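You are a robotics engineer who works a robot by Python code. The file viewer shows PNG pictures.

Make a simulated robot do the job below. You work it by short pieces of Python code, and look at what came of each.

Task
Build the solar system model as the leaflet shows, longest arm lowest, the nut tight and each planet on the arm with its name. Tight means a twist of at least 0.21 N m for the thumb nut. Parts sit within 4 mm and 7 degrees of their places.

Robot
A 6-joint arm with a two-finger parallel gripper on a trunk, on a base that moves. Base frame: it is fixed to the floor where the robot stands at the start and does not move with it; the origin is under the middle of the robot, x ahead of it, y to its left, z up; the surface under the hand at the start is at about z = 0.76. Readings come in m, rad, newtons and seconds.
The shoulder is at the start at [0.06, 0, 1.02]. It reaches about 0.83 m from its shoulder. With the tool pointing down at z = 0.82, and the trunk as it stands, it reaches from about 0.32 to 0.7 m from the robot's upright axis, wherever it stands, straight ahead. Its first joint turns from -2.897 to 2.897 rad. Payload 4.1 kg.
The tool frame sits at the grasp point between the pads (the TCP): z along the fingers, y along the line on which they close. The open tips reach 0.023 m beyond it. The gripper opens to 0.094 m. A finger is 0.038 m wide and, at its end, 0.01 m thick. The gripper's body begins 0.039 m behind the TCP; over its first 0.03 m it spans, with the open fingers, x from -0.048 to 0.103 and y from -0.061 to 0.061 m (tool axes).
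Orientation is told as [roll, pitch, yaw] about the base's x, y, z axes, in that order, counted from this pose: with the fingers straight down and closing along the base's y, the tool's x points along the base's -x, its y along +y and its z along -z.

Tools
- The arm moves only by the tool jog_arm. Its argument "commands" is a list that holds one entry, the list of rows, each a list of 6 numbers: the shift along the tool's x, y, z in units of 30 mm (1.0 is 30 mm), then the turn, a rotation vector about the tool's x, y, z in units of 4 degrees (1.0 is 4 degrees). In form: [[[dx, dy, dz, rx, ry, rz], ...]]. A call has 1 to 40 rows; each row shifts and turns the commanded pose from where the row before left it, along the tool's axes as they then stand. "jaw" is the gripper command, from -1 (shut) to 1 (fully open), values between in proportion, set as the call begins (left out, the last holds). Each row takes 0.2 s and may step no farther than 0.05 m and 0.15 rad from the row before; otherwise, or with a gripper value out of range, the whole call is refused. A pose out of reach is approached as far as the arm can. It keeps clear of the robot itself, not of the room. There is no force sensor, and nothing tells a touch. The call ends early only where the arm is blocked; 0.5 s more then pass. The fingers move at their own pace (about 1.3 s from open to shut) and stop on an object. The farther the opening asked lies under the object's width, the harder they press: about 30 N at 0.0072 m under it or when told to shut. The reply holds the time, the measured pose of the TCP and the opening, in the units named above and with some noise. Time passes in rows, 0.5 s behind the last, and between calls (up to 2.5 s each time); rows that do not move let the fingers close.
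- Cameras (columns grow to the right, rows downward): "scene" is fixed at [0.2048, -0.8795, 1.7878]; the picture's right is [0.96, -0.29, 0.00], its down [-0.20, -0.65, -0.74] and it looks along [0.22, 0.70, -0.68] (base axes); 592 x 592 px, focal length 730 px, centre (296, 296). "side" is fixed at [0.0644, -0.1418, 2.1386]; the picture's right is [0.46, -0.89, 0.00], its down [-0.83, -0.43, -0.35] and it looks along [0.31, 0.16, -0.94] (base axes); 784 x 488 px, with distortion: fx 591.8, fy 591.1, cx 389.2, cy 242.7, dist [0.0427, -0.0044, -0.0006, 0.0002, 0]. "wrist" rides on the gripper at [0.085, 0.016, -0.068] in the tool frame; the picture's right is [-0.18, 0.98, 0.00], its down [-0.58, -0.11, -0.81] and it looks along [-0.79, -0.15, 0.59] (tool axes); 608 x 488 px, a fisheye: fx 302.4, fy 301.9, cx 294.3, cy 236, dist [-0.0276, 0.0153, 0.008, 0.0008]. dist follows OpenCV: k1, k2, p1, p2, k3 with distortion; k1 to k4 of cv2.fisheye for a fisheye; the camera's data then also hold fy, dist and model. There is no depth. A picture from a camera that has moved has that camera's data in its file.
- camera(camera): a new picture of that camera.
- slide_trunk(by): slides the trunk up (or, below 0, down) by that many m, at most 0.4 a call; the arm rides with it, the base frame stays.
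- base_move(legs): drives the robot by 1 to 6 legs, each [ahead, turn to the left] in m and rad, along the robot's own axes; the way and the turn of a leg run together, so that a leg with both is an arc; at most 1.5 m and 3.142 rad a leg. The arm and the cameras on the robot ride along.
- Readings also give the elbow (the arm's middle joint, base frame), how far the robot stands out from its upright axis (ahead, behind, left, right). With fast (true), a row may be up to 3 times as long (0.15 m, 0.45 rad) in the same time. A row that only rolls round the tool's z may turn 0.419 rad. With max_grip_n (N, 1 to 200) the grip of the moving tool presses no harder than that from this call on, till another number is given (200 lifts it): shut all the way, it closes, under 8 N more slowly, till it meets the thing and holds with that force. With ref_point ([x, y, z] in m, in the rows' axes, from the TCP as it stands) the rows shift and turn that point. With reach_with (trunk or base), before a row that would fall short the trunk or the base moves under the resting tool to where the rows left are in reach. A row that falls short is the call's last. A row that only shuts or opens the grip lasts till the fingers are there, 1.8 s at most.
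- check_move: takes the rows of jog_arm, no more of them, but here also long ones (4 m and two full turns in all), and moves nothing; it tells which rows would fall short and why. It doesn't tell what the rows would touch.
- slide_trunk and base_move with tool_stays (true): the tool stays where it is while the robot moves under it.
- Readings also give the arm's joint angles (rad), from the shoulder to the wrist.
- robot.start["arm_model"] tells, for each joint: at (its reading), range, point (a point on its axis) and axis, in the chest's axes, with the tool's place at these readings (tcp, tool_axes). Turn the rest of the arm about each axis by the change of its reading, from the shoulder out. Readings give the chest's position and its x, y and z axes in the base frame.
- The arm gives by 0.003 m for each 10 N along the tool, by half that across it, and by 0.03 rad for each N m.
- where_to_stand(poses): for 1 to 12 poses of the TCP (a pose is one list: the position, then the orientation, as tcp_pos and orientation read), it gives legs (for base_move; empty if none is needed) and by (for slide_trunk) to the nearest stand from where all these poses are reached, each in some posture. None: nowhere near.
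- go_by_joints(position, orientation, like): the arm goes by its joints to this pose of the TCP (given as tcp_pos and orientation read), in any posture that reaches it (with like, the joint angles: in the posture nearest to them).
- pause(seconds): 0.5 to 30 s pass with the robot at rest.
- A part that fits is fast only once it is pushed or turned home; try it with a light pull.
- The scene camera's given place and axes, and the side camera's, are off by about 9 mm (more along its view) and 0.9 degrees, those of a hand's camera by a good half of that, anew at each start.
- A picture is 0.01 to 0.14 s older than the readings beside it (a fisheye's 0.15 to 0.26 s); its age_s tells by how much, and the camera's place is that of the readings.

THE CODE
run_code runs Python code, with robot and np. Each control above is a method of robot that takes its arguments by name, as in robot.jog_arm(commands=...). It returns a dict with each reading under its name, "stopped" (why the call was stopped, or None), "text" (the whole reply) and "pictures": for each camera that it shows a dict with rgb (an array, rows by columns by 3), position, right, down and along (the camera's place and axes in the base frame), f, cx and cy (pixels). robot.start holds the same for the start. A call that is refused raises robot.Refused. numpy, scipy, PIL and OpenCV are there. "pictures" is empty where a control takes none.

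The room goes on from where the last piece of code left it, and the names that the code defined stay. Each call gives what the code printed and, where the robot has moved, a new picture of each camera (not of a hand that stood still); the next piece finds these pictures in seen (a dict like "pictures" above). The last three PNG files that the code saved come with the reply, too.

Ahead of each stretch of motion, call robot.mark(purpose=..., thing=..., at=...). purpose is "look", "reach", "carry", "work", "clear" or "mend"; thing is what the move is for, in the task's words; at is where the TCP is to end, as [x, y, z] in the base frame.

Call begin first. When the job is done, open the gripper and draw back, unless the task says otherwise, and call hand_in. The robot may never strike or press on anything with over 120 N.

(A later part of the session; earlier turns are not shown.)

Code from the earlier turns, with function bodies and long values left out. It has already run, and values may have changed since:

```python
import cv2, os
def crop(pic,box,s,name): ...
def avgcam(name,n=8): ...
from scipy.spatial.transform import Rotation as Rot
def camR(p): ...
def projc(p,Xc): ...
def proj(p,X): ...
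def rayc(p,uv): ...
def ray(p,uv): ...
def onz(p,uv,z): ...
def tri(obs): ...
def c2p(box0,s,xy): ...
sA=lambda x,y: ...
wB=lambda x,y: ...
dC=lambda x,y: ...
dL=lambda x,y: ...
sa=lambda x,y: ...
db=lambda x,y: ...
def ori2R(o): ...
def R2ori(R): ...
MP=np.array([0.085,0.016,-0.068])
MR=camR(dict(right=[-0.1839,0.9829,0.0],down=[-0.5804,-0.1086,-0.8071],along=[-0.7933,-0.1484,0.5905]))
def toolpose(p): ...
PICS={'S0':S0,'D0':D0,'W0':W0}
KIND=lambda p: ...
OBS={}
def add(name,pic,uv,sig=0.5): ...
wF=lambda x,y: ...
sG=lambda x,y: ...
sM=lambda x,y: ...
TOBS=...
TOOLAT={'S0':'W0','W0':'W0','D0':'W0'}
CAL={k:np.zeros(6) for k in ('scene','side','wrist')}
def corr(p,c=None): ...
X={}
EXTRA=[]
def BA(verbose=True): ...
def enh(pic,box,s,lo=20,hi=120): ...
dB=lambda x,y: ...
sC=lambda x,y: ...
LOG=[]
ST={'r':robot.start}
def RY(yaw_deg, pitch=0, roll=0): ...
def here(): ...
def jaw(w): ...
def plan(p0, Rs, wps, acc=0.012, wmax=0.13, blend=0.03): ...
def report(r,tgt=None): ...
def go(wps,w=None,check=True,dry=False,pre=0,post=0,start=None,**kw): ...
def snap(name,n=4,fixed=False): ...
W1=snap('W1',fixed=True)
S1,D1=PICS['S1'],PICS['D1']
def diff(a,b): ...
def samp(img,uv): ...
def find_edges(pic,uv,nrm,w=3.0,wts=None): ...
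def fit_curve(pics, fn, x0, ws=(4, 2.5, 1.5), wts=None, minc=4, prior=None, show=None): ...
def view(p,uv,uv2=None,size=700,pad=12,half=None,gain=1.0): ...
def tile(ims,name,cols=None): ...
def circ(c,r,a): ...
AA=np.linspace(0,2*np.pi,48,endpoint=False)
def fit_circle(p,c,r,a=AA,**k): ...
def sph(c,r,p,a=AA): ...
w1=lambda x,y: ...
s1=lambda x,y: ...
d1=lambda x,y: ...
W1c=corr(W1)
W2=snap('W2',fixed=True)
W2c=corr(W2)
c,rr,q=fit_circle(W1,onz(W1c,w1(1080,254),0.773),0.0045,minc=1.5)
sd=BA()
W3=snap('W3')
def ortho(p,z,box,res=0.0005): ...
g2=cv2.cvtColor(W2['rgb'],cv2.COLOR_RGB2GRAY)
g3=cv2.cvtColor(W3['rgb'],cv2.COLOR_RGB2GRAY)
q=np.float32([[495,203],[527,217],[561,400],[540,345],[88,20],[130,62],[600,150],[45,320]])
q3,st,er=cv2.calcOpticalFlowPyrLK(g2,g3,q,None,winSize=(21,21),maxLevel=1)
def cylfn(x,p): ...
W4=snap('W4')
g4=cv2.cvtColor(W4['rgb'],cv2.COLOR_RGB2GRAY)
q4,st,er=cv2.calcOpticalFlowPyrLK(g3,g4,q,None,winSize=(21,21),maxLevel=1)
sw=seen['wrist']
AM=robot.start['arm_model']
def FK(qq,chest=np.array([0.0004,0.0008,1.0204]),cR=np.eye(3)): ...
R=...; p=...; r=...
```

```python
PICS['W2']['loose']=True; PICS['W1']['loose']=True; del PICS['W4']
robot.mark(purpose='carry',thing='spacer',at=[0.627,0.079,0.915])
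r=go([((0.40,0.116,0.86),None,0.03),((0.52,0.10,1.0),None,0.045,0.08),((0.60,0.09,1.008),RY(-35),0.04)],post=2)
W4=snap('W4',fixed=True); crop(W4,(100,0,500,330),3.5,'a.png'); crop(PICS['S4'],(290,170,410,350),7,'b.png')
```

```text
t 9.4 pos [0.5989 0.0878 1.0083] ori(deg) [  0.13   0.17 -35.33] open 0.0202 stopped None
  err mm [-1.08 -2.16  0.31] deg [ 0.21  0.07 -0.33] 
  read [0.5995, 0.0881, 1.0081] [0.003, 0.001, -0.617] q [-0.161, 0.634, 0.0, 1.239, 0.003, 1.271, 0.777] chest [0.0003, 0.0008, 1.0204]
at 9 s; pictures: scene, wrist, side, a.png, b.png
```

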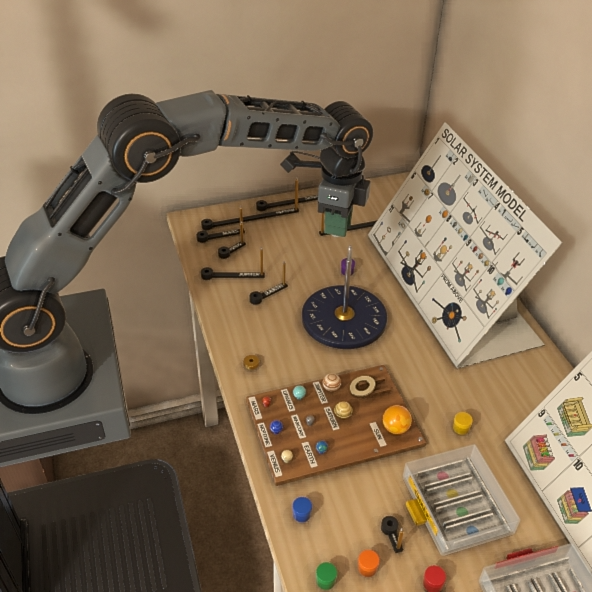

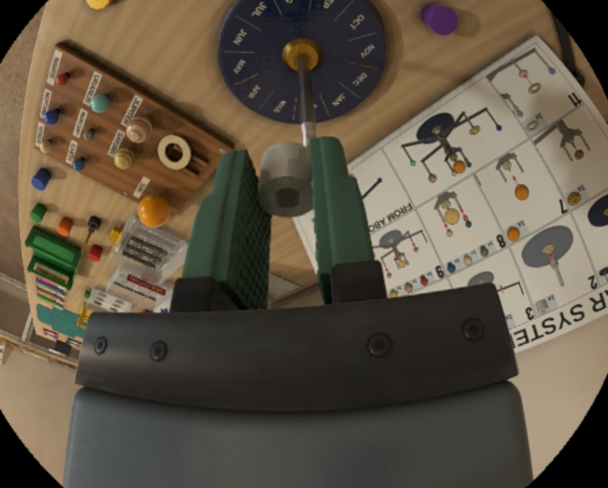

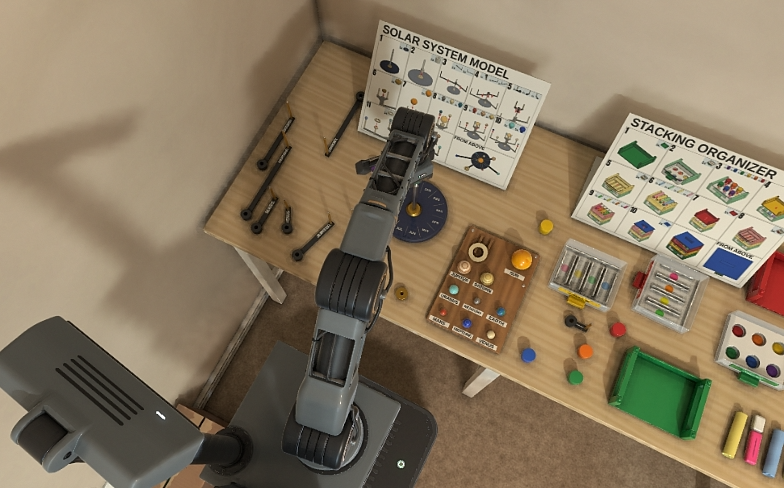

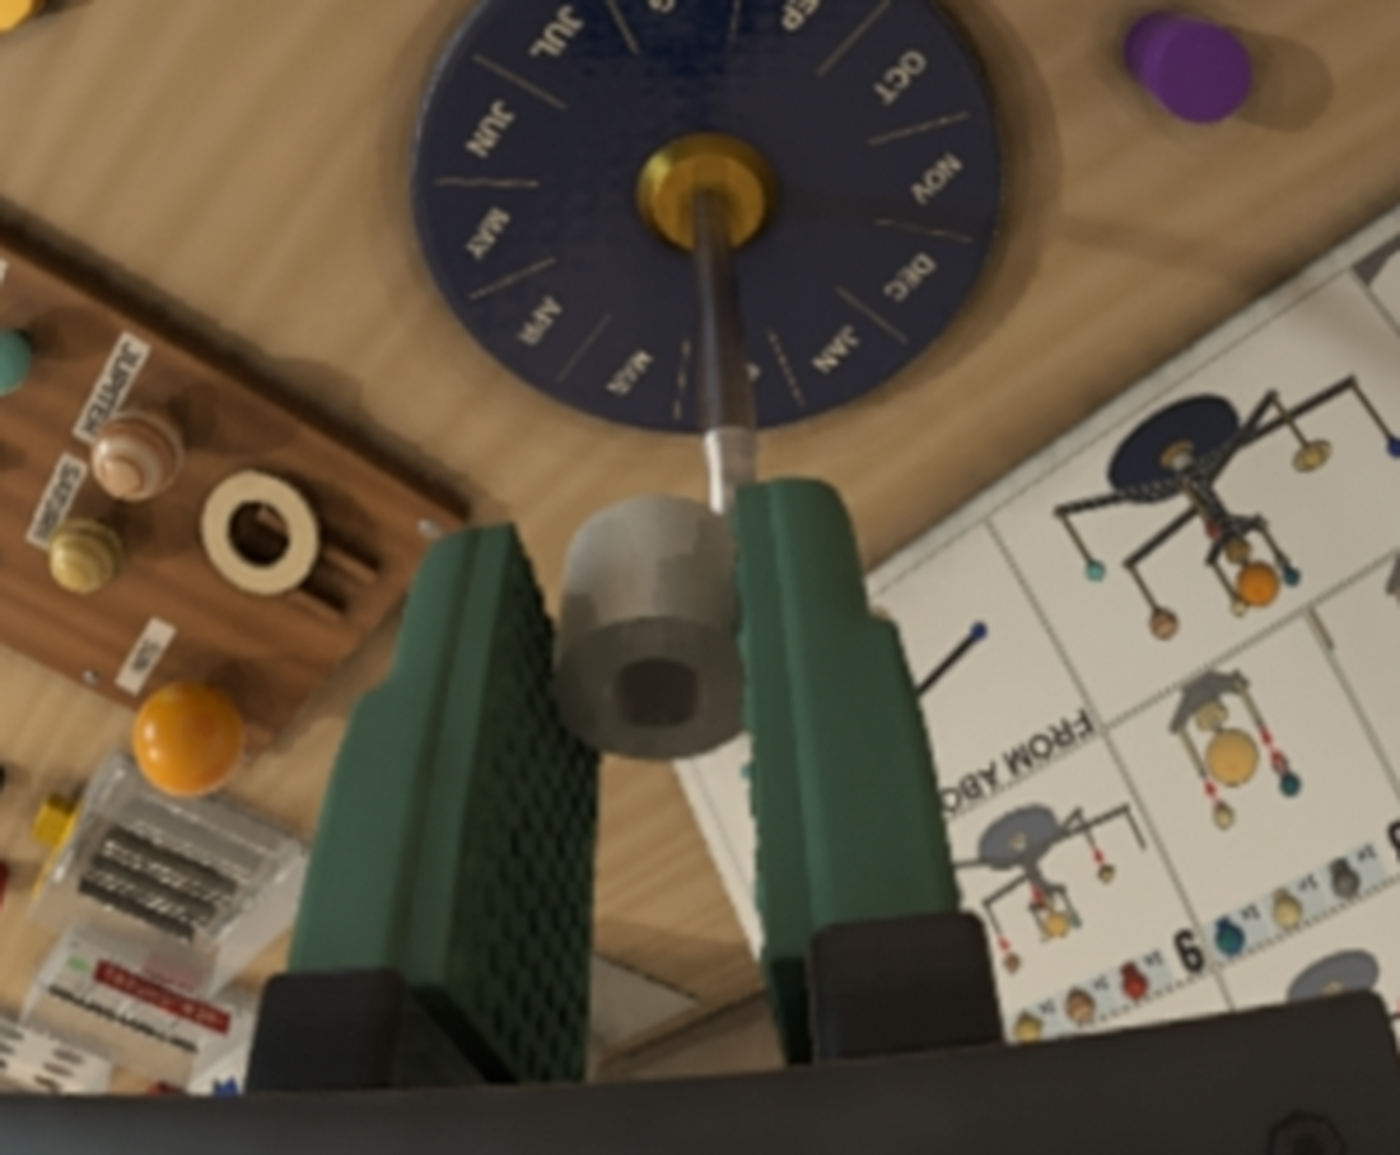

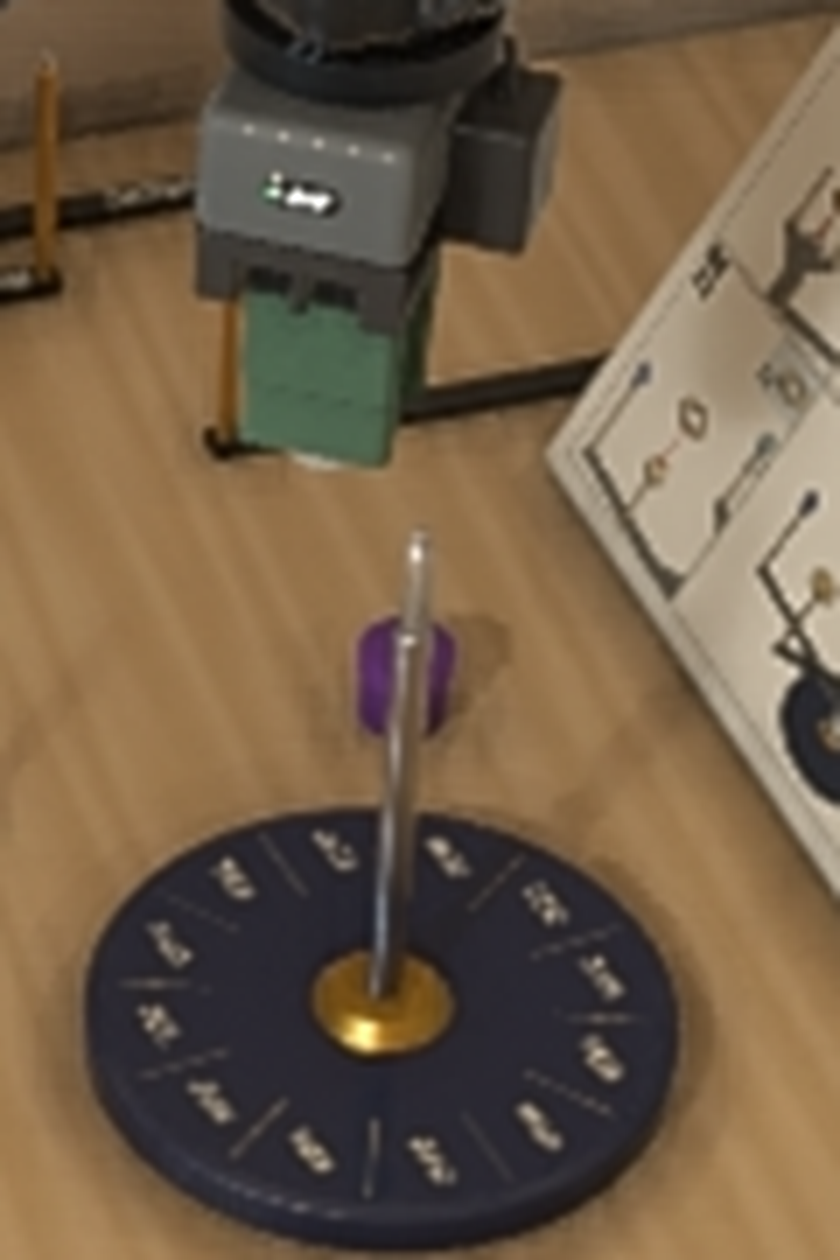

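```python
import time
# does the commanded pose persist between calls?
def T(p,R): M=np.eye(4); M[:3,:3]=R; M[:3,3]=p; return M
meas=[T(*toolpose(PICS[n])) for n in ('W0','W1','W2','W3','W4')]
tg=[T((0.394,0.116,0.89),RY(-35)),T((0.3955,0.1175,0.793),RY(-35)),meas[2],T((0.60,0.09,1.008),RY(-35))]
c=meas[0]
for k in range(4):
    c=c@np.linalg.inv(meas[k])@tg[k]; m=meas[k+1]
    print('persist',(m[:3,3]-c[:3,3])*1000,np.degrees(Rot.from_matrix(m[:3,:3]@c[:3,:3].T).as_rotvec()),' reset',(m[:3,3]-tg[k][:3,3])*1000,np.degrees(Rot.from_matrix(m[:3,:3]@tg[k][:3,:3].T).as_rotvec()))
def corr(p,c=None,d=None):
    if p.get('corrected'): return p
    c=CAL[KIND(p)] if c is None else c
    R=camR(p); pos=np.array(p['position']); d=p.get('dpose') if d is None else d
    if d is not None:
        tp=pos-R@MR.T@MP; Q=Rot.from_rotvec(d[3:]).as_matrix(); pos=tp+d[:3]+Q@(pos-tp); R=Q@R
    q=dict(p); q['position']=pos+R@c[:3]; R2=R@Rot.from_rotvec(c[3:]).as_matrix()
    q['right'],q['down'],q['along']=R2.T; q['corrected']=True; return q
def toolc(p):
    tp,R=toolpose(p); d=p.get('dpose')
    return (tp,R) if d is None else (tp+d[:3],Rot.from_rotvec(d[3:]).as_matrix()@R)
def cam_in_tool(p,c=None):
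    q=dict(p); q['position']=MP; q['right'],q['down'],q['along']=MR.T; q['dpose']=None; q.pop('corrected',None); return corr(q,c)
PSIG=[0.0004,0.0012]
TPTS={}   # name -> dict(obs=[(pic,uv,sig,offset)],prior=(xyz,sig3)) points fixed in the tool frame
def BA(verbose=True,iters=6):
    names=[k for k in OBS if len(OBS[k])>=2]; ni={k:i for i,k in enumerate(names)}
    wp=sorted({p for k in names for p in OBS[k] if KIND(PICS[p])=='wrist'}); wi={p:18+6*i for i,p in enumerate(wp)}; o=18+6*len(wp)
    tn=list(TPTS); ot=o+3*len(names)
    x=np.concatenate([CAL['scene'],CAL['side'],CAL['wrist']]+[PICS[p].get('dpose',np.zeros(6)) for p in wp]+[X[k] if k in X else tri([(corr(PICS[p]),ob[0]) for p,ob in OBS[k].items()])[0] for k in names]+[np.array(TPTS[k]['prior'][0],float) for k in tn])
    ko={'scene':0,'side':6,'wrist':12}; bp={}
    for k in names:
        for p,(uv,s) in OBS[k].items(): bp.setdefault(p,[]).append((ni[k],uv,s))
    bp={p:tuple(np.array([a[j] for a in v]) for j in range(3)) for p,v in bp.items()}
    n=len(x); e_=1e-6
    for it in range(iters):
        H=np.zeros((n,n)); g=np.zeros(n); Xs=x[o:ot].reshape(-1,3); RES={}; cost=0
        def acc(idx,J,r):
            H[np.ix_(idx,idx)]+=J.T@J; g[idx]+=J.T@r
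        for p,(idx,uv,s) in bp.items():
            P_=PICS[p]; k0=ko[KIND(P_)]; ci=list(range(k0,k0+6))+(list(range(wi[p],wi[p]+6)) if p in wi else [])
            cam=lambda y:corr(P_,y[:6],y[6:] if len(y)>6 else None)
            y=x[ci]; c0=cam(y); u0=proj(c0,Xs[idx]); e=u0-uv; RES[p]=(idx,e,s)
            Jc=np.stack([(proj(cam(y+e_*v),Xs[idx])-u0)/e_ for v in np.eye(len(y))],-1); Jx=np.stack([(proj(c0,Xs[idx]+e_*v)-u0)/e_ for v in np.eye(3)],-1)
            en=np.linalg.norm(e,axis=1)/s; w=1/s/np.sqrt(1+(en/(2.0 if it>1 else 8))**2); cost+=(np.minimum(en,4)**2).sum()
            for j,i in enumerate(idx): acc(ci+[o+3*i,o+3*i+1,o+3*i+2],np.hstack([Jc[j],Jx[j]])*w[j],e[j]*w[j])
        def numacc(idx,f):
            y=x[idx]; r=np.atleast_1d(f(y)); J=np.stack([(np.atleast_1d(f(y+e_*v))-r)/e_ for v in np.eye(len(y))],-1); acc(idx,J,r); return r
        TR={}
        for p,xt,uv,s in TOBS:
            k0=ko[KIND(PICS[p])]; tp,tR=toolpose(PICS[TOOLAT[p]]); TR[(p,tuple(xt))]=numacc(list(range(k0,k0+6)),lambda y:(proj(corr(PICS[p],y),tp+tR@np.array(xt))-uv)/s)*s
        for j,k in enumerate(tn):
            ii=[ot+3*j,ot+3*j+1,ot+3*j+2]; pr,ps=TPTS[k]['prior']; numacc(ii,lambda y:(y-pr)/np.array(ps))
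            for m,(p,uv,s,fn) in enumerate(TPTS[k]['obs']):
                k0=ko[KIND(PICS[p])]
                if k0==12: f=lambda y:(proj(cam_in_tool(PICS[p],y[:6]),fn(y[6:]))-uv)/s
                else:
                    tp,tR=toolc(PICS[TOOLAT[p]]); f=lambda y:(proj(corr(PICS[p],y[:6]),tp+tR@fn(y[6:]))-uv)/s
                TR[(k,p,m)]=numacc(list(range(k0,k0+6))+ii,f)*s
        for ks,f in EXTRA:
            if all(k in ni for k in ks): numacc([o+3*ni[k]+a for k in ks for a in range(3)],lambda y:f(*y.reshape(-1,3)))
        pr=np.zeros(n)
        for k,(a,b) in dict(scene=(0.009,0.014),side=(0.009,0.014),wrist=(0.007,0.008)).items(): pr[ko[k]:ko[k]+3]=1/a; pr[ko[k]+3:ko[k]+6]=1/b
        for p in wp:
            m=3 if PICS[p].get('loose') else 1; pr[wi[p]:wi[p]+3]=1/(PSIG[0]*(2 if m>1 else 1)); pr[wi[p]+3:wi[p]+6]=1/(PSIG[1]*m)
        H[np.diag_indices(n)]+=pr**2+1e2; g+=pr**2*x
        x=x-np.linalg.solve(H,g)
    CAL.update(scene=x[:6],side=x[6:12],wrist=x[12:18]); X.update(dict(zip(names,x[o:ot].reshape(-1,3))))
    for j,k in enumerate(tn): TPTS[k]['x']=x[ot+3*j:ot+3*j+3]
    for p in wp: PICS[p]['dpose']=x[wi[p]:wi[p]+6]
    sd=np.sqrt(np.diag(np.linalg.inv(H)))
    if verbose:
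        print('cost',round(cost),'nobs',sum(len(v[0]) for v in bp.values()),'npts',len(names))
        for k in ko: print(k,CAL[k]*1000,'sd',np.round(sd[ko[k]:ko[k]+6]*1000,1))
        for p,(idx,e,s) in RES.items():
            en=np.linalg.norm(e,axis=1)
            if verbose>1 or p in wi: print(p,len(idx),'med %.2f'%np.median(en),np.round(PICS[p]['dpose']*1000,1) if p in wi else '',{names[i]:round(float(v),1) for i,v,ss in zip(idx,en,s) if v>3*ss and names[i][0]!='_'})
        if verbose>1: print({k:np.round(v,1) for k,v in TR.items()},{k:TPTS[k]['x'] for k in tn})
    return dict(zip(names,sd[o:ot].reshape(-1,3)))
EXTRA[:]=[((k,'earthhub'),lambda a,b:(a[2]-b[2])/0.0005) for k in ('juphub','venhub','marshub','merchub','sathub')]+[((a,b),lambda a,b:(a-b)[:2]/0.0007) for a,b in (('posttop','postb'),('urpin','urpinb'),('satpin','satpinb'),('juppin','juppinb'),('earpin','earpinb'),('neppin','neppinb'),('post2top','post2b'),('post2sh','post2b'))]
LM={}  # patch landmarks
def patch(p,Xc,u,v,h,n):
    t=np.linspace(-h,h,n); G=Xc+t[:,None,None]*v+t[None,:,None]*u
    uv=proj(p,G.reshape(-1,3)).reshape(n,n,2).astype(np.float32); H_,W_=p['rgb'].shape[:2]
    ok=uv[...,0].min()>2 and uv[...,1].min()>2 and uv[...,0].max()<W_-3 and uv[...,1].max()<H_-3
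    return cv2.remap(p['gray'],uv[...,0],uv[...,1],cv2.INTER_CUBIC),ok
def gray(name):
    P_=PICS[name]
    if 'gray' not in P_: P_['gray']=P_['rgb'].astype(np.float32).mean(2)
    return corr(P_)
def pxsize(p,Xc,u,v):
    J=np.stack([proj(p,Xc+1e-4*u)-proj(p,Xc),proj(p,Xc+1e-4*v)-proj(p,Xc)],1)/1e-4; return J
def new_landmarks(tag,ref,O,u,v,ext,h=0.012,maxn=30,maskfn=None,q=0.08):
    p=gray(ref); res=0.001; a=np.arange(ext[0],ext[1],res); b=np.arange(ext[2],ext[3],res); G=np.array(O)+b[:,None,None]*v+a[None,:,None]*u
    uv=proj(p,G.reshape(-1,3)).reshape(len(b),len(a),2).astype(np.float32); im=cv2.remap(p['gray'],uv[...,0],uv[...,1],cv2.INTER_CUBIC)
    m=(uv[...,0]>8)&(uv[...,1]>8)&(uv[...,0]<p['gray'].shape[1]-8)&(uv[...,1]<p['gray'].shape[0]-8)
    if KIND(p)=='wrist': m&=cv2.remap(freemask(PICS[ref]),uv[...,0],uv[...,1],cv2.INTER_NEAREST)>0
    if maskfn: m&=maskfn(G)
    m=cv2.erode(m.astype(np.uint8),np.ones((int(2*h/res),)*2,np.uint8))
    cs_=cv2.goodFeaturesToTrack(cv2.GaussianBlur(im,(0,0),1.2),maxn,q,1.6*h/res,mask=m,blockSize=int(h/res)|1)
    if cs_ is None: return 0
    for j,(i0,i1) in enumerate(cs_[:,0].astype(int)):
        k='_%s%s_%d'%(tag,ref,j); LM[k]=(ref,np.array(u,float),np.array(v,float),h); X[k]=G[i1,i0].copy(); add(k,ref,proj(p,X[k]),0.25)
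    return len(cs_)
def freemask(P_):
    m=np.ones((488,608),np.uint8); cv2.fillPoly(m,[np.array([[70,305],[500,275],[540,400],[545,488],[55,488]])],0)
    ct=cam_in_tool(P_); w=P_['opening']/2
    for s in (-1,1):
        B=np.array([[a,s*(w+b),c] for a in (-0.022,0.022) for b in (-0.002,0.017) for c in np.linspace(-0.04,0.025,6)])
        cv2.fillConvexPoly(m,cv2.convexHull(proj(ct,B).astype(np.int32)),0)
    yy,xx=np.mgrid[:488,:608]; m[np.hypot(xx-294,yy-236)>325]=0
    return m
def match(name,tags=None,rng=0.005,thr=0.86):
    p=gray(name); cnt=0; fm=freemask(PICS[name]) if KIND(p)=='wrist' else None; refs={}
    for k,(ref,u,v,h) in LM.items():
        if ref==name or (tags and not k.startswith(tuple('_'+t for t in tags))): continue
        Xc=X[k]; d=p['position']-Xc; nn=np.cross(u,v)
        if abs(d@nn)/np.linalg.norm(d)<0.3 or -d@p['along']/np.linalg.norm(d)<0.45: continue
        pr=refs.setdefault(ref,gray(ref)) if ref not in refs else refs[ref]
        d0=ray(pr,OBS[k][ref][0]); Xr=pr['position']+d0*((Xc-pr['position'])@nn)/(d0@nn)
        st=h/12; m=int(np.ceil(rng/st)); A,ok1=patch(pr,Xr,u,v,h,25); B,ok2=patch(p,Xc,u,v,h+m*st,25+2*m)
        if not ok2: continue
        if fm is not None:
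            cc=proj(p,np.array([Xc+a*h*u+b*h*v for a in (-1,0,1) for b in (-1,0,1)])).astype(int)
            if not fm[cc[:,1],cc[:,0]].all(): continue
        sa_=1/np.linalg.svd(pxsize(pr,Xr,u,v))[1].min(); sb_=1/np.linalg.svd(pxsize(p,Xc,u,v))[1].min(); sm=max(sa_,sb_)
        if sm>h/3.5: continue
        A=cv2.GaussianBlur(A,(0,0),max(0.6,0.8*np.sqrt(1.3*sm**2-sa_**2)/st)); B=cv2.GaussianBlur(B,(0,0),max(0.6,0.8*np.sqrt(1.3*sm**2-sb_**2)/st))
        C_=cv2.matchTemplate(B,A,cv2.TM_CCOEFF_NORMED); i,j=np.unravel_index(C_.argmax(),C_.shape)
        if C_[i,j]<thr or not(0<i<2*m and 0<j<2*m): continue
        Z=C_[i-1:i+2,j-1:j+2]; gg=np.array([Z[1,2]-Z[1,0],Z[2,1]-Z[0,1]])/2; hx=(Z[2,2]+Z[0,0]-Z[0,2]-Z[2,0])/4
        Hh=np.array([[Z[1,2]+Z[1,0]-2*Z[1,1],hx],[hx,Z[2,1]+Z[0,1]-2*Z[1,1]]]); ev=np.linalg.eigvalsh(-Hh)
        if ev[0]<0.1*ev[1]: continue
        dd=-np.linalg.solve(Hh,gg)
        add(k,name,proj(p,Xc+(j-m+dd[0])*st*u+(i-m+dd[1])*st*v),0.25*max(1,sa_/sb_)); cnt+=1
    return cnt
ex,ey=np.array([1.,0,0]),np.array([0,1.,0])
w4=lambda x,y:c2p((100,0),3.5,(x,y))
for k,xy,s in (('ring',(260,533),.5),('screw3',(428,528),.6),('screw2',(90,678),.6),('sun',(189,739),.5),('saturn',(86,555),.6),('purple',(1197,72),1)): add(k,'W4',w4(*xy),s)
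for k in ('ring','screw3','screw2','sun','saturn','purple'): print(k,proj(corr(W4),X[k])-OBS[k]['W4'][0])
sd=BA()
lu=X['leaf1']-X['leaf0']; lu/=np.linalg.norm(lu); lv=(X['leaf3']-X['leaf0']+X['leaf2']-X['leaf1']); lv-=lu*(lv@lu); lv/=np.linalg.norm(lv)
print(new_landmarks('L','W4',X['leaf0'],lu,lv,(0.005,0.415,0.005,0.295),h=0.014,maxn=30),
 new_landmarks('L','W0',X['leaf0'],lu,lv,(0.005,0.415,0.005,0.295),h=0.014,maxn=12),
 new_landmarks('B','W0',(0,0,0.770),ex,ey,(0.37,0.66,-0.26,-0.06),h=0.008,maxn=14,maskfn=lambda G:np.min([np.linalg.norm(G[...,:2]-X[k][:2],axis=-1) for k in ('sun','saturn','uranus','mercury','earth','venus','neptune','mars','jupiter')],0)>0.014),
 new_landmarks('D','W4',(*X['post2b'][:2],0.772),ex,ey,(-0.09,0.09,-0.09,0.09),h=0.009,maxn=10,maskfn=lambda G:np.abs(np.linalg.norm(G[...,:2]-X['post2b'][:2],axis=-1)-0.062)<0.022))
t0=time.time()
for n_ in ('W0','W1','W3','W4','S1','D1'): print(n_,match(n_,tags=('L','B') if n_=='W0' else None),end='; ')
sd=BA(2); print(time.time()-t0)
```

```text
persist [ 0.3086  0.9422 -0.634 ] [ 0.1522 -0.0284  0.1152]  reset [ 0.3086  0.9422 -0.634 ] [ 0.1522 -0.0284  0.1152]
persist [ 0.4934  0.5059 -0.3943] [-0.1101  0.2067 -0.1924]  reset [ 0.1379 -0.6946  0.2379] [-0.2626  0.2353 -0.3074]
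persist [-0.2904  0.7812 -0.295 ] [-0.2068  0.1154  0.3677]  reset [-0.7838  0.2753  0.0993] [-0.0958 -0.0906  0.5604]
persist [-0.7608  0.7125 -0.3007] [0.0022 0.1813 0.0386]  reset [-1.0837 -2.1587  0.3054] [ 0.2085  0.0659 -0.3294]
ring [1.1534 0.7638]
screw3 [1.4771 1.3977]
screw2 [ 1.7528 -0.1955]
sun [ 1.3336 -0.0403]
saturn [0.6838 0.0121]
purple [1.3458 2.0464]
cost 41 nobs 132 npts 43
scene [  6.7283   8.345    6.1036  -2.589   12.5628 -10.2318] sd [3.9 3.4 3.9 3.  3.2 3.9]
side [ 0.5963 -6.5015  2.9355 -5.0647 -2.732   9.1018] sd [5.7 5.7 4.2 4.  3.9 3.8]
wrist [ 3.7569 -1.2775  9.4532  0.5372  3.4662  5.0031] sd [2.2 2.5 1.8 3.3 4.  2.5]
W0 27 med 0.38 [-0.1  0.1  0.   0.2  0.4 -0.2] {}
W4 6 med 0.36 [ 0.2 -0.   0.   0.  -0.4 -0. ] {}
W1 11 med 0.36 [-0.4 -0.5 -0.6 -1.5 -0.   0.5] {}
W2 4 med 0.25 [-0.2  0.1  0.1 -0.9  0.8  1.2] {}
30 12 14 9
W0 4; W1 11; W3 4; W4 11; S1 51; D1 41; cost 81 nobs 311 npts 100
scene [  3.9073  10.0417   7.3202  -0.857   15.4524 -10.9963] sd [3.1 2.6 3.1 2.1 2.6 2.5]
side [-3.9765 -6.6103  5.0185 -3.6509 -0.4094 10.8493] sd [3.9 4.1 3.4 2.9 2.6 2.6]
wrist [ 6.3381 -2.2708 11.9816  1.7339  2.7199  8.6716] sd [1.6 2.  1.5 2.  2.9 1.9]
S0 33 med 0.19  {}
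D0 34 med 0.21  {}
W0 57 med 0.10 [-0.1  0.1  0.3 -0.2 -0.7  1.2] {'merchub': 2.6}
W4 48 med 0.07 [ 0.3  0.  -0.3  0.2  0.3  0.4] {}
W1 22 med 0.08 [-0.7  0.4 -0.4  0.5 -1.5  3.4] {}
W2 4 med 0.27 [-0.2  1.3  0.6  0.1 -0.3  3.7] {}
S1 61 med 0.07  {}
D1 48 med 0.06  {}
W3 4 med 0.11 [ 0.  -0.6 -0.   0.3  0.2 -2.5] {}
{('S0', (0.018, -0.056, 0.023)): array([0.5, 1.1]), ('S0', (-0.018, -0.056, 0.023)): array([-1.1, -0.2])} {}
1.6726984977722168
at 9 s; pictures: none, as the robot has not moved
```

```python
u_,s_,vt_=np.linalg.svd(c[:3,:3]); CMD=[c[:3,3].copy(),u_@vt_]
def apply_rows(rows):
    for a in rows:
        CMD[0]=CMD[0]+CMD[1]@(np.array(a[:3])*0.03); CMD[1]=CMD[1]@Rot.from_rotvec(np.array(a[3:])*np.radians(4)).as_matrix()
def go(wps,w=None,check=True,dry=False,pre=0,post=0,**kw):
    pk={k:kw.pop(k) for k in ('acc','wmax','blend') if k in kw}
    rows,PP,RM=plan(CMD[0],CMD[1],wps,**pk); rows=[[0.]*6]*pre+rows+[[0.]*6]*post
    if check or dry:
        c=robot.check_move(commands=[rows[:40]])['text']
        if dry or 'every row is in reach' not in c:
            print('CHECK',len(rows),c)
            if dry: return None
            raise RuntimeError('not in reach')
    if w is not None: kw['jaw']=jaw(w)
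    for i in range(0,len(rows),40):
        r=robot.jog_arm(commands=[rows[i:i+40]],**kw); apply_rows(rows[i:i+40])
        if r['stopped']: report(r,CMD); print(r['text']); raise RuntimeError('stopped')
    report(r,CMD); return r
def grip(w,n=None,rows=1):
    kw={} if n is None else {'max_grip_n':n}
    r=robot.jog_arm(commands=[[[0.]*6]*rows],jaw=jaw(w),**kw); report(r,CMD); return r
def report(r,tgt=None):
    p,R=here(); ST['r']=r; LOG.append((r,p,R,CMD[0].copy(),CMD[1].copy()))
    s='t %.1f pos %s ori %s open %.4f'%(r['time'],p,np.round(np.degrees(R2ori(R)),2),r['opening'])+(' STOPPED %s'%r['stopped'] if r['stopped'] else '')
    if tgt is not None: s+=' | err mm %s deg %s'%(np.round((p-tgt[0])*1000,2),np.round(np.degrees(Rot.from_matrix(R@tgt[1].T).as_rotvec()),2))
    print(s,'q',r['joint angles'],'chest z',r['chest position'][2])
PSIG[:]=[0.0005,0.0022]
w3=lambda x,y:c2p((180,100),5,(x,y))
def fc(sx,sy,w): return lambda y:np.array([sx*y[0],sy*(w/2+y[1]),y[2]])
TPTS['fing']=dict(prior=((0.0175,0.0,0.023),(0.002,0.001,0.0007)),obs=[('W0',wF(378,407),.7,fc(1,-1,.094)),('W0',wF(997,311),.7,fc(1,1,.094)),('W0',wF(468,543),1.5,fc(-1,-1,.094)),('W0',wF(978,470),2,fc(-1,1,.094)),
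 ('W1',w1(518,393),.7,fc(1,-1,.0504)),('W1',w1(884,335),.7,fc(1,1,.0504)),('W1',w1(596,548),1.5,fc(-1,-1,.0504)),('W3',w3(334,247),.7,fc(1,-1,.0202)),('W3',w3(649,193),.7,fc(1,1,.0202))])
tp,tR=toolc(W3); W3c=corr(W3)
cs3,rr,q_=fit_circle(W3,onz(W3c,w3(537,487),0.7786),0.005,minc=1); print(cs3,rr,q_,tR.T@(cs3-tp))
TPTS['spacer']=dict(prior=((0,0,0.0145),(0.005,0.0001,0.003)),obs=[('W3',proj(W3c,cs3),0.3,lambda y:y)])
s4=lambda x,y:c2p((290,170),7,(x,y))
TPTS['fout']=dict(prior=((0.0175,0.009,0.023),(0.002,0.002,0.0007)),obs=[('S0',sG(537,1008),.6,fc(1,-1,.094)),('S0',sG(675,990),.6,fc(-1,-1,.094)),('S1',s1(243,693),.6,fc(1,-1,.0504)),('S1',s1(333,711),.6,fc(-1,-1,.0504)),('S4',s4(240,444),.6,fc(1,-1,.0202)),('S4',s4(386,467),.6,fc(-1,-1,.0202)),
 ('S2',c2p((170,240),8,(340,756)),.6,fc(1,-1,.0504)),('S2',c2p((170,240),8,(478,790)),.6,fc(-1,-1,.0504))])
TOBS.clear()
for n_ in ('W0','W1','W2','W3','W4','S1','D1'): print(n_,match(n_,tags=('L','B') if n_=='W0' else None),end='; ')
sd=BA(2)
for k in ('spacer','earthhub','post2top','post2sh','post2b','leaf2','leaf3'): print(k,X[k],sd[k])
def postfn(zs,rs=None):
    def fn(x,p):
        v=np.array([x[0],x[1],0])-p['position']; n=np.array([-v[1],v[0],0]); n/=np.linalg.norm(n); C_=np.array([[x[0],x[1],z] for z in zs]); N=np.vstack([np.tile(n,(len(zs),1)),np.tile(-n,(len(zs),1))])
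        return np.vstack([C_,C_])+N*x[2],(N,np.tile([0,0,1.],(len(N),1)))
    return fn
zd=np.mean([X[k][2] for k in X if k.startswith('_D') and len(OBS[k])>2]); print('dial z',zd)
for p in (W4,S1,D1): print(fit_circle(p,(*X['post2b'][:2],zd),0.021,minc=3))
print(fit_curve([W4,S1,D1],postfn(np.linspace(0.81,0.90,14)),[*X['post2b'][:2],0.004],minc=2,show='a.png'))
```

```text
[0.3974 0.1197 0.7786] 0.005135669676725685 (0.16, 39) [-0.0002  0.0042  0.0147]
W0 3; W1 10; W2 5; W3 5; W4 12; S1 51; D1 41; cost 81 nobs 318 npts 100
scene [ 10.3652  11.4013   4.2741  -0.0112   8.8441 -15.3095] sd [2.3 2.3 2.5 1.7 1.8 2.1]
side [ 1.3986 -5.3196  2.0765 -4.9215 -3.8032  4.3649] sd [3.3 4.  2.6 2.8 2.3 2. ]
wrist [ 1.4104 -0.7997  9.7249  2.7378  8.6636  5.3206] sd [0.3 0.6 0.6 2.3 2.3 1.7]
S0 33 med 0.21  {}
D0 34 med 0.21  {}
W0 57 med 0.10 [-0.3  0.6  0.2  1.  -0.6  2.7] {'merchub': 2.9}
W4 49 med 0.06 [ 0.5  0.1 -0.2  0.   0.9  1.5] {}
W1 22 med 0.09 [-0.8 -0.3 -0.3 -0.9 -2.   2.8] {}
W2 9 med 0.02 [-0.3  0.7  0.7 -0.9 -1.3  3. ] {}
S1 61 med 0.07  {}
D1 48 med 0.05  {}
W3 5 med 0.05 [ 0.  -0.6  0.   0.6 -0.1 -4.9] {}
{('fing', 'W0', 0): array([ 0.2, -0.4]), ('fing', 'W0', 1): array([-0.2, -0.9]), ('fing', 'W0', 2): array([-0.7, -1.1]), ('fing', 'W0', 3): array([-0.4,  2.6]), ('fing', 'W1', 4): array([0. , 0.3]), ('fing', 'W1', 5): array([ 0.2, -0.2]), ('fing', 'W1', 6): array([-0.7, -0.2]), ('fing', 'W3', 7): array([-0.1,  0.3]), ('fing', 'W3', 8): array([-0.2,  0.8]), ('spacer', 'W3', 0): array([ 0., -0.]), ('fout', 'S0', 0): array([0.6, 0.7]), ('fout', 'S0', 1): array([-0.4, -0.6]), ('fout', 'S1', 2): array([-0.4, -0.4]), ('fout', 'S1', 3): array([0.3, 0.5]), ('fout', 'S4', 4): array([ 0.2, -0.6]), ('fout', 'S4', 5): array([-0.6,  0.5]), ('fout', 'S2', 6): array([-0.3, -0.5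]), ('fout', 'S2', 7): array([ 0.2, -0.2])} {'fing': array([0.0179, 0.0009, 0.0228]), 'spacer': array([ 0.001 , -0.    ,  0.0128]), 'fout': array([0.0184, 0.0091, 0.0232])}
spacer [0.3942 0.1173 0.7801] [0.0006 0.0006 0.001 ]
earthhub [0.4678 0.18   0.7741] [0.0007 0.0006 0.0009]
post2top [0.6232 0.0803 0.9473] [0.001  0.0013 0.0019]
post2sh [0.6231 0.0803 0.9103] [0.001  0.0013 0.002 ]
post2b [0.6233 0.0803 0.7812] [0.001  0.0012 0.0023]
leaf2 [ 0.7828 -0.1027  0.7615] [0.0018 0.0014 0.0023]
leaf3 [0.7642 0.3162 0.7666] [0.0019 0.0017 0.002 ]
numpy/_core/fromnumeric.py:3860: RuntimeWarning: Mean of empty slice.
  return _methods._mean(a, axis=axis, dtype=dtype,
numpy/_core/_methods.py:144: RuntimeWarning: invalid value encountered in scalar divide
  ret = ret.dtype.type(ret / rcount)
dial z nan
(array([0.6233, 0.0803,    nan]), np.float64(0.021), (nan, 0))
(array([0.6233, 0.0803,    nan]), np.float64(0.021), (nan, 0))
(array([0.6233, 0.0803,    nan]), np.float64(0.021), (nan, 0))
(array([0.624 , 0.0809, 0.0043]), (0.37, 74))
at 9 s; pictures: a.png
```

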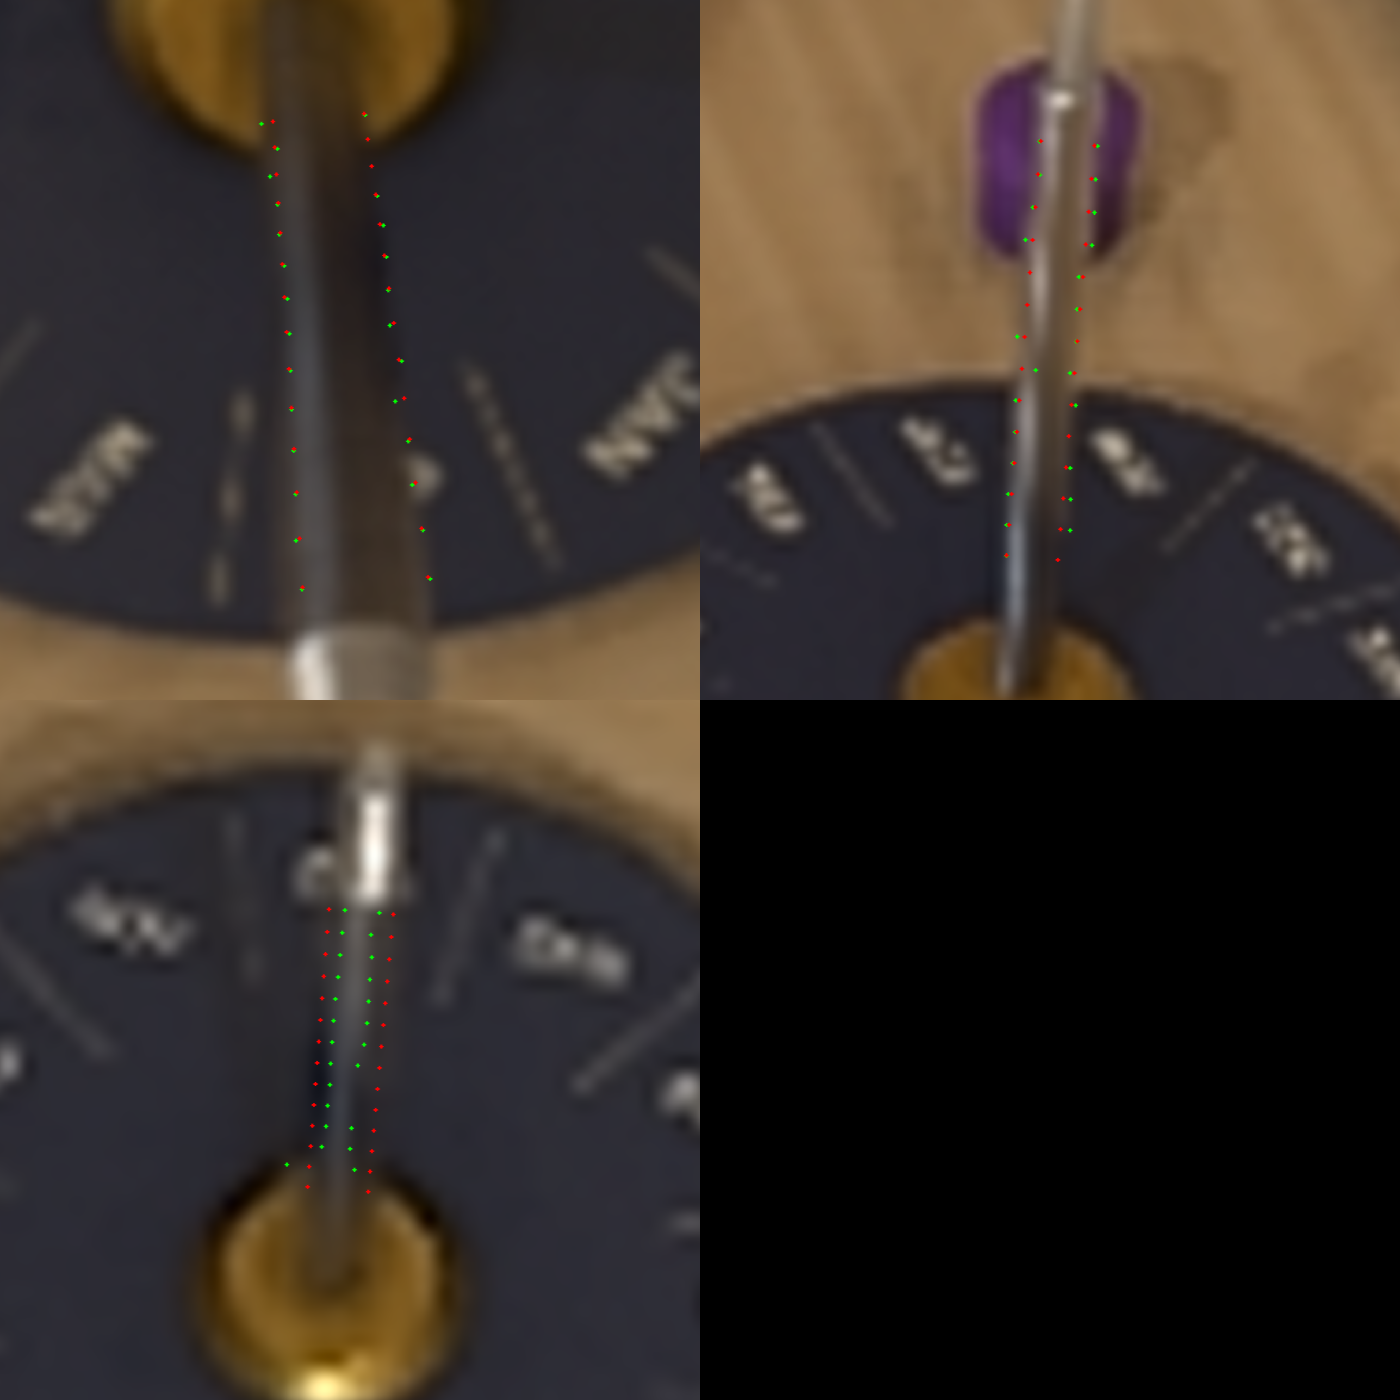

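```python
def dialfn(x,p):
    v=p['position'][:2]-x[:2]; a0=np.arctan2(v[1],v[0])
    P1,(N1,T1)=circ((x[0],x[1],x[2]),x[3],a0+np.linspace(1.7,4.6,30)); P2,(N2,T2)=circ((x[0],x[1],x[2]),x[4],a0+np.linspace(-1.3,1.3,16))
    return np.vstack([P1,P2]),(np.vstack([N1,N2]),np.vstack([T1,T2]))
print(fit_curve([W4,S1,D1],dialfn,[0.624,0.081,0.772,0.085,0.021],minc=3,show='b.png'))
r=go([((0.625,0.0797,0.985),RY(-35),0.02)],post=2)
W5=snap('W5',fixed=True); crop(W5,(200,20,400,240),5,'a.png'); crop(PICS['S5'],(315,205,385,295),10,'c.png')
```

```text
(array([0.6235, 0.0809, 0.7749, 0.0841, 0.0192]), (0.11, 134))
t 10.7 pos [0.6238 0.0814 0.9843] ori [  0.18  -0.19 -34.87] open 0.0202 | err mm [-1.2   1.72 -0.66] deg [ 0.03 -0.26  0.13] q [-0.143, 0.738, 0.0, 1.133, -0.002, 1.265, 0.752] chest z 1.0204
at 11 s; pictures: scene, wrist, side, b.png, a.png, c.png
```

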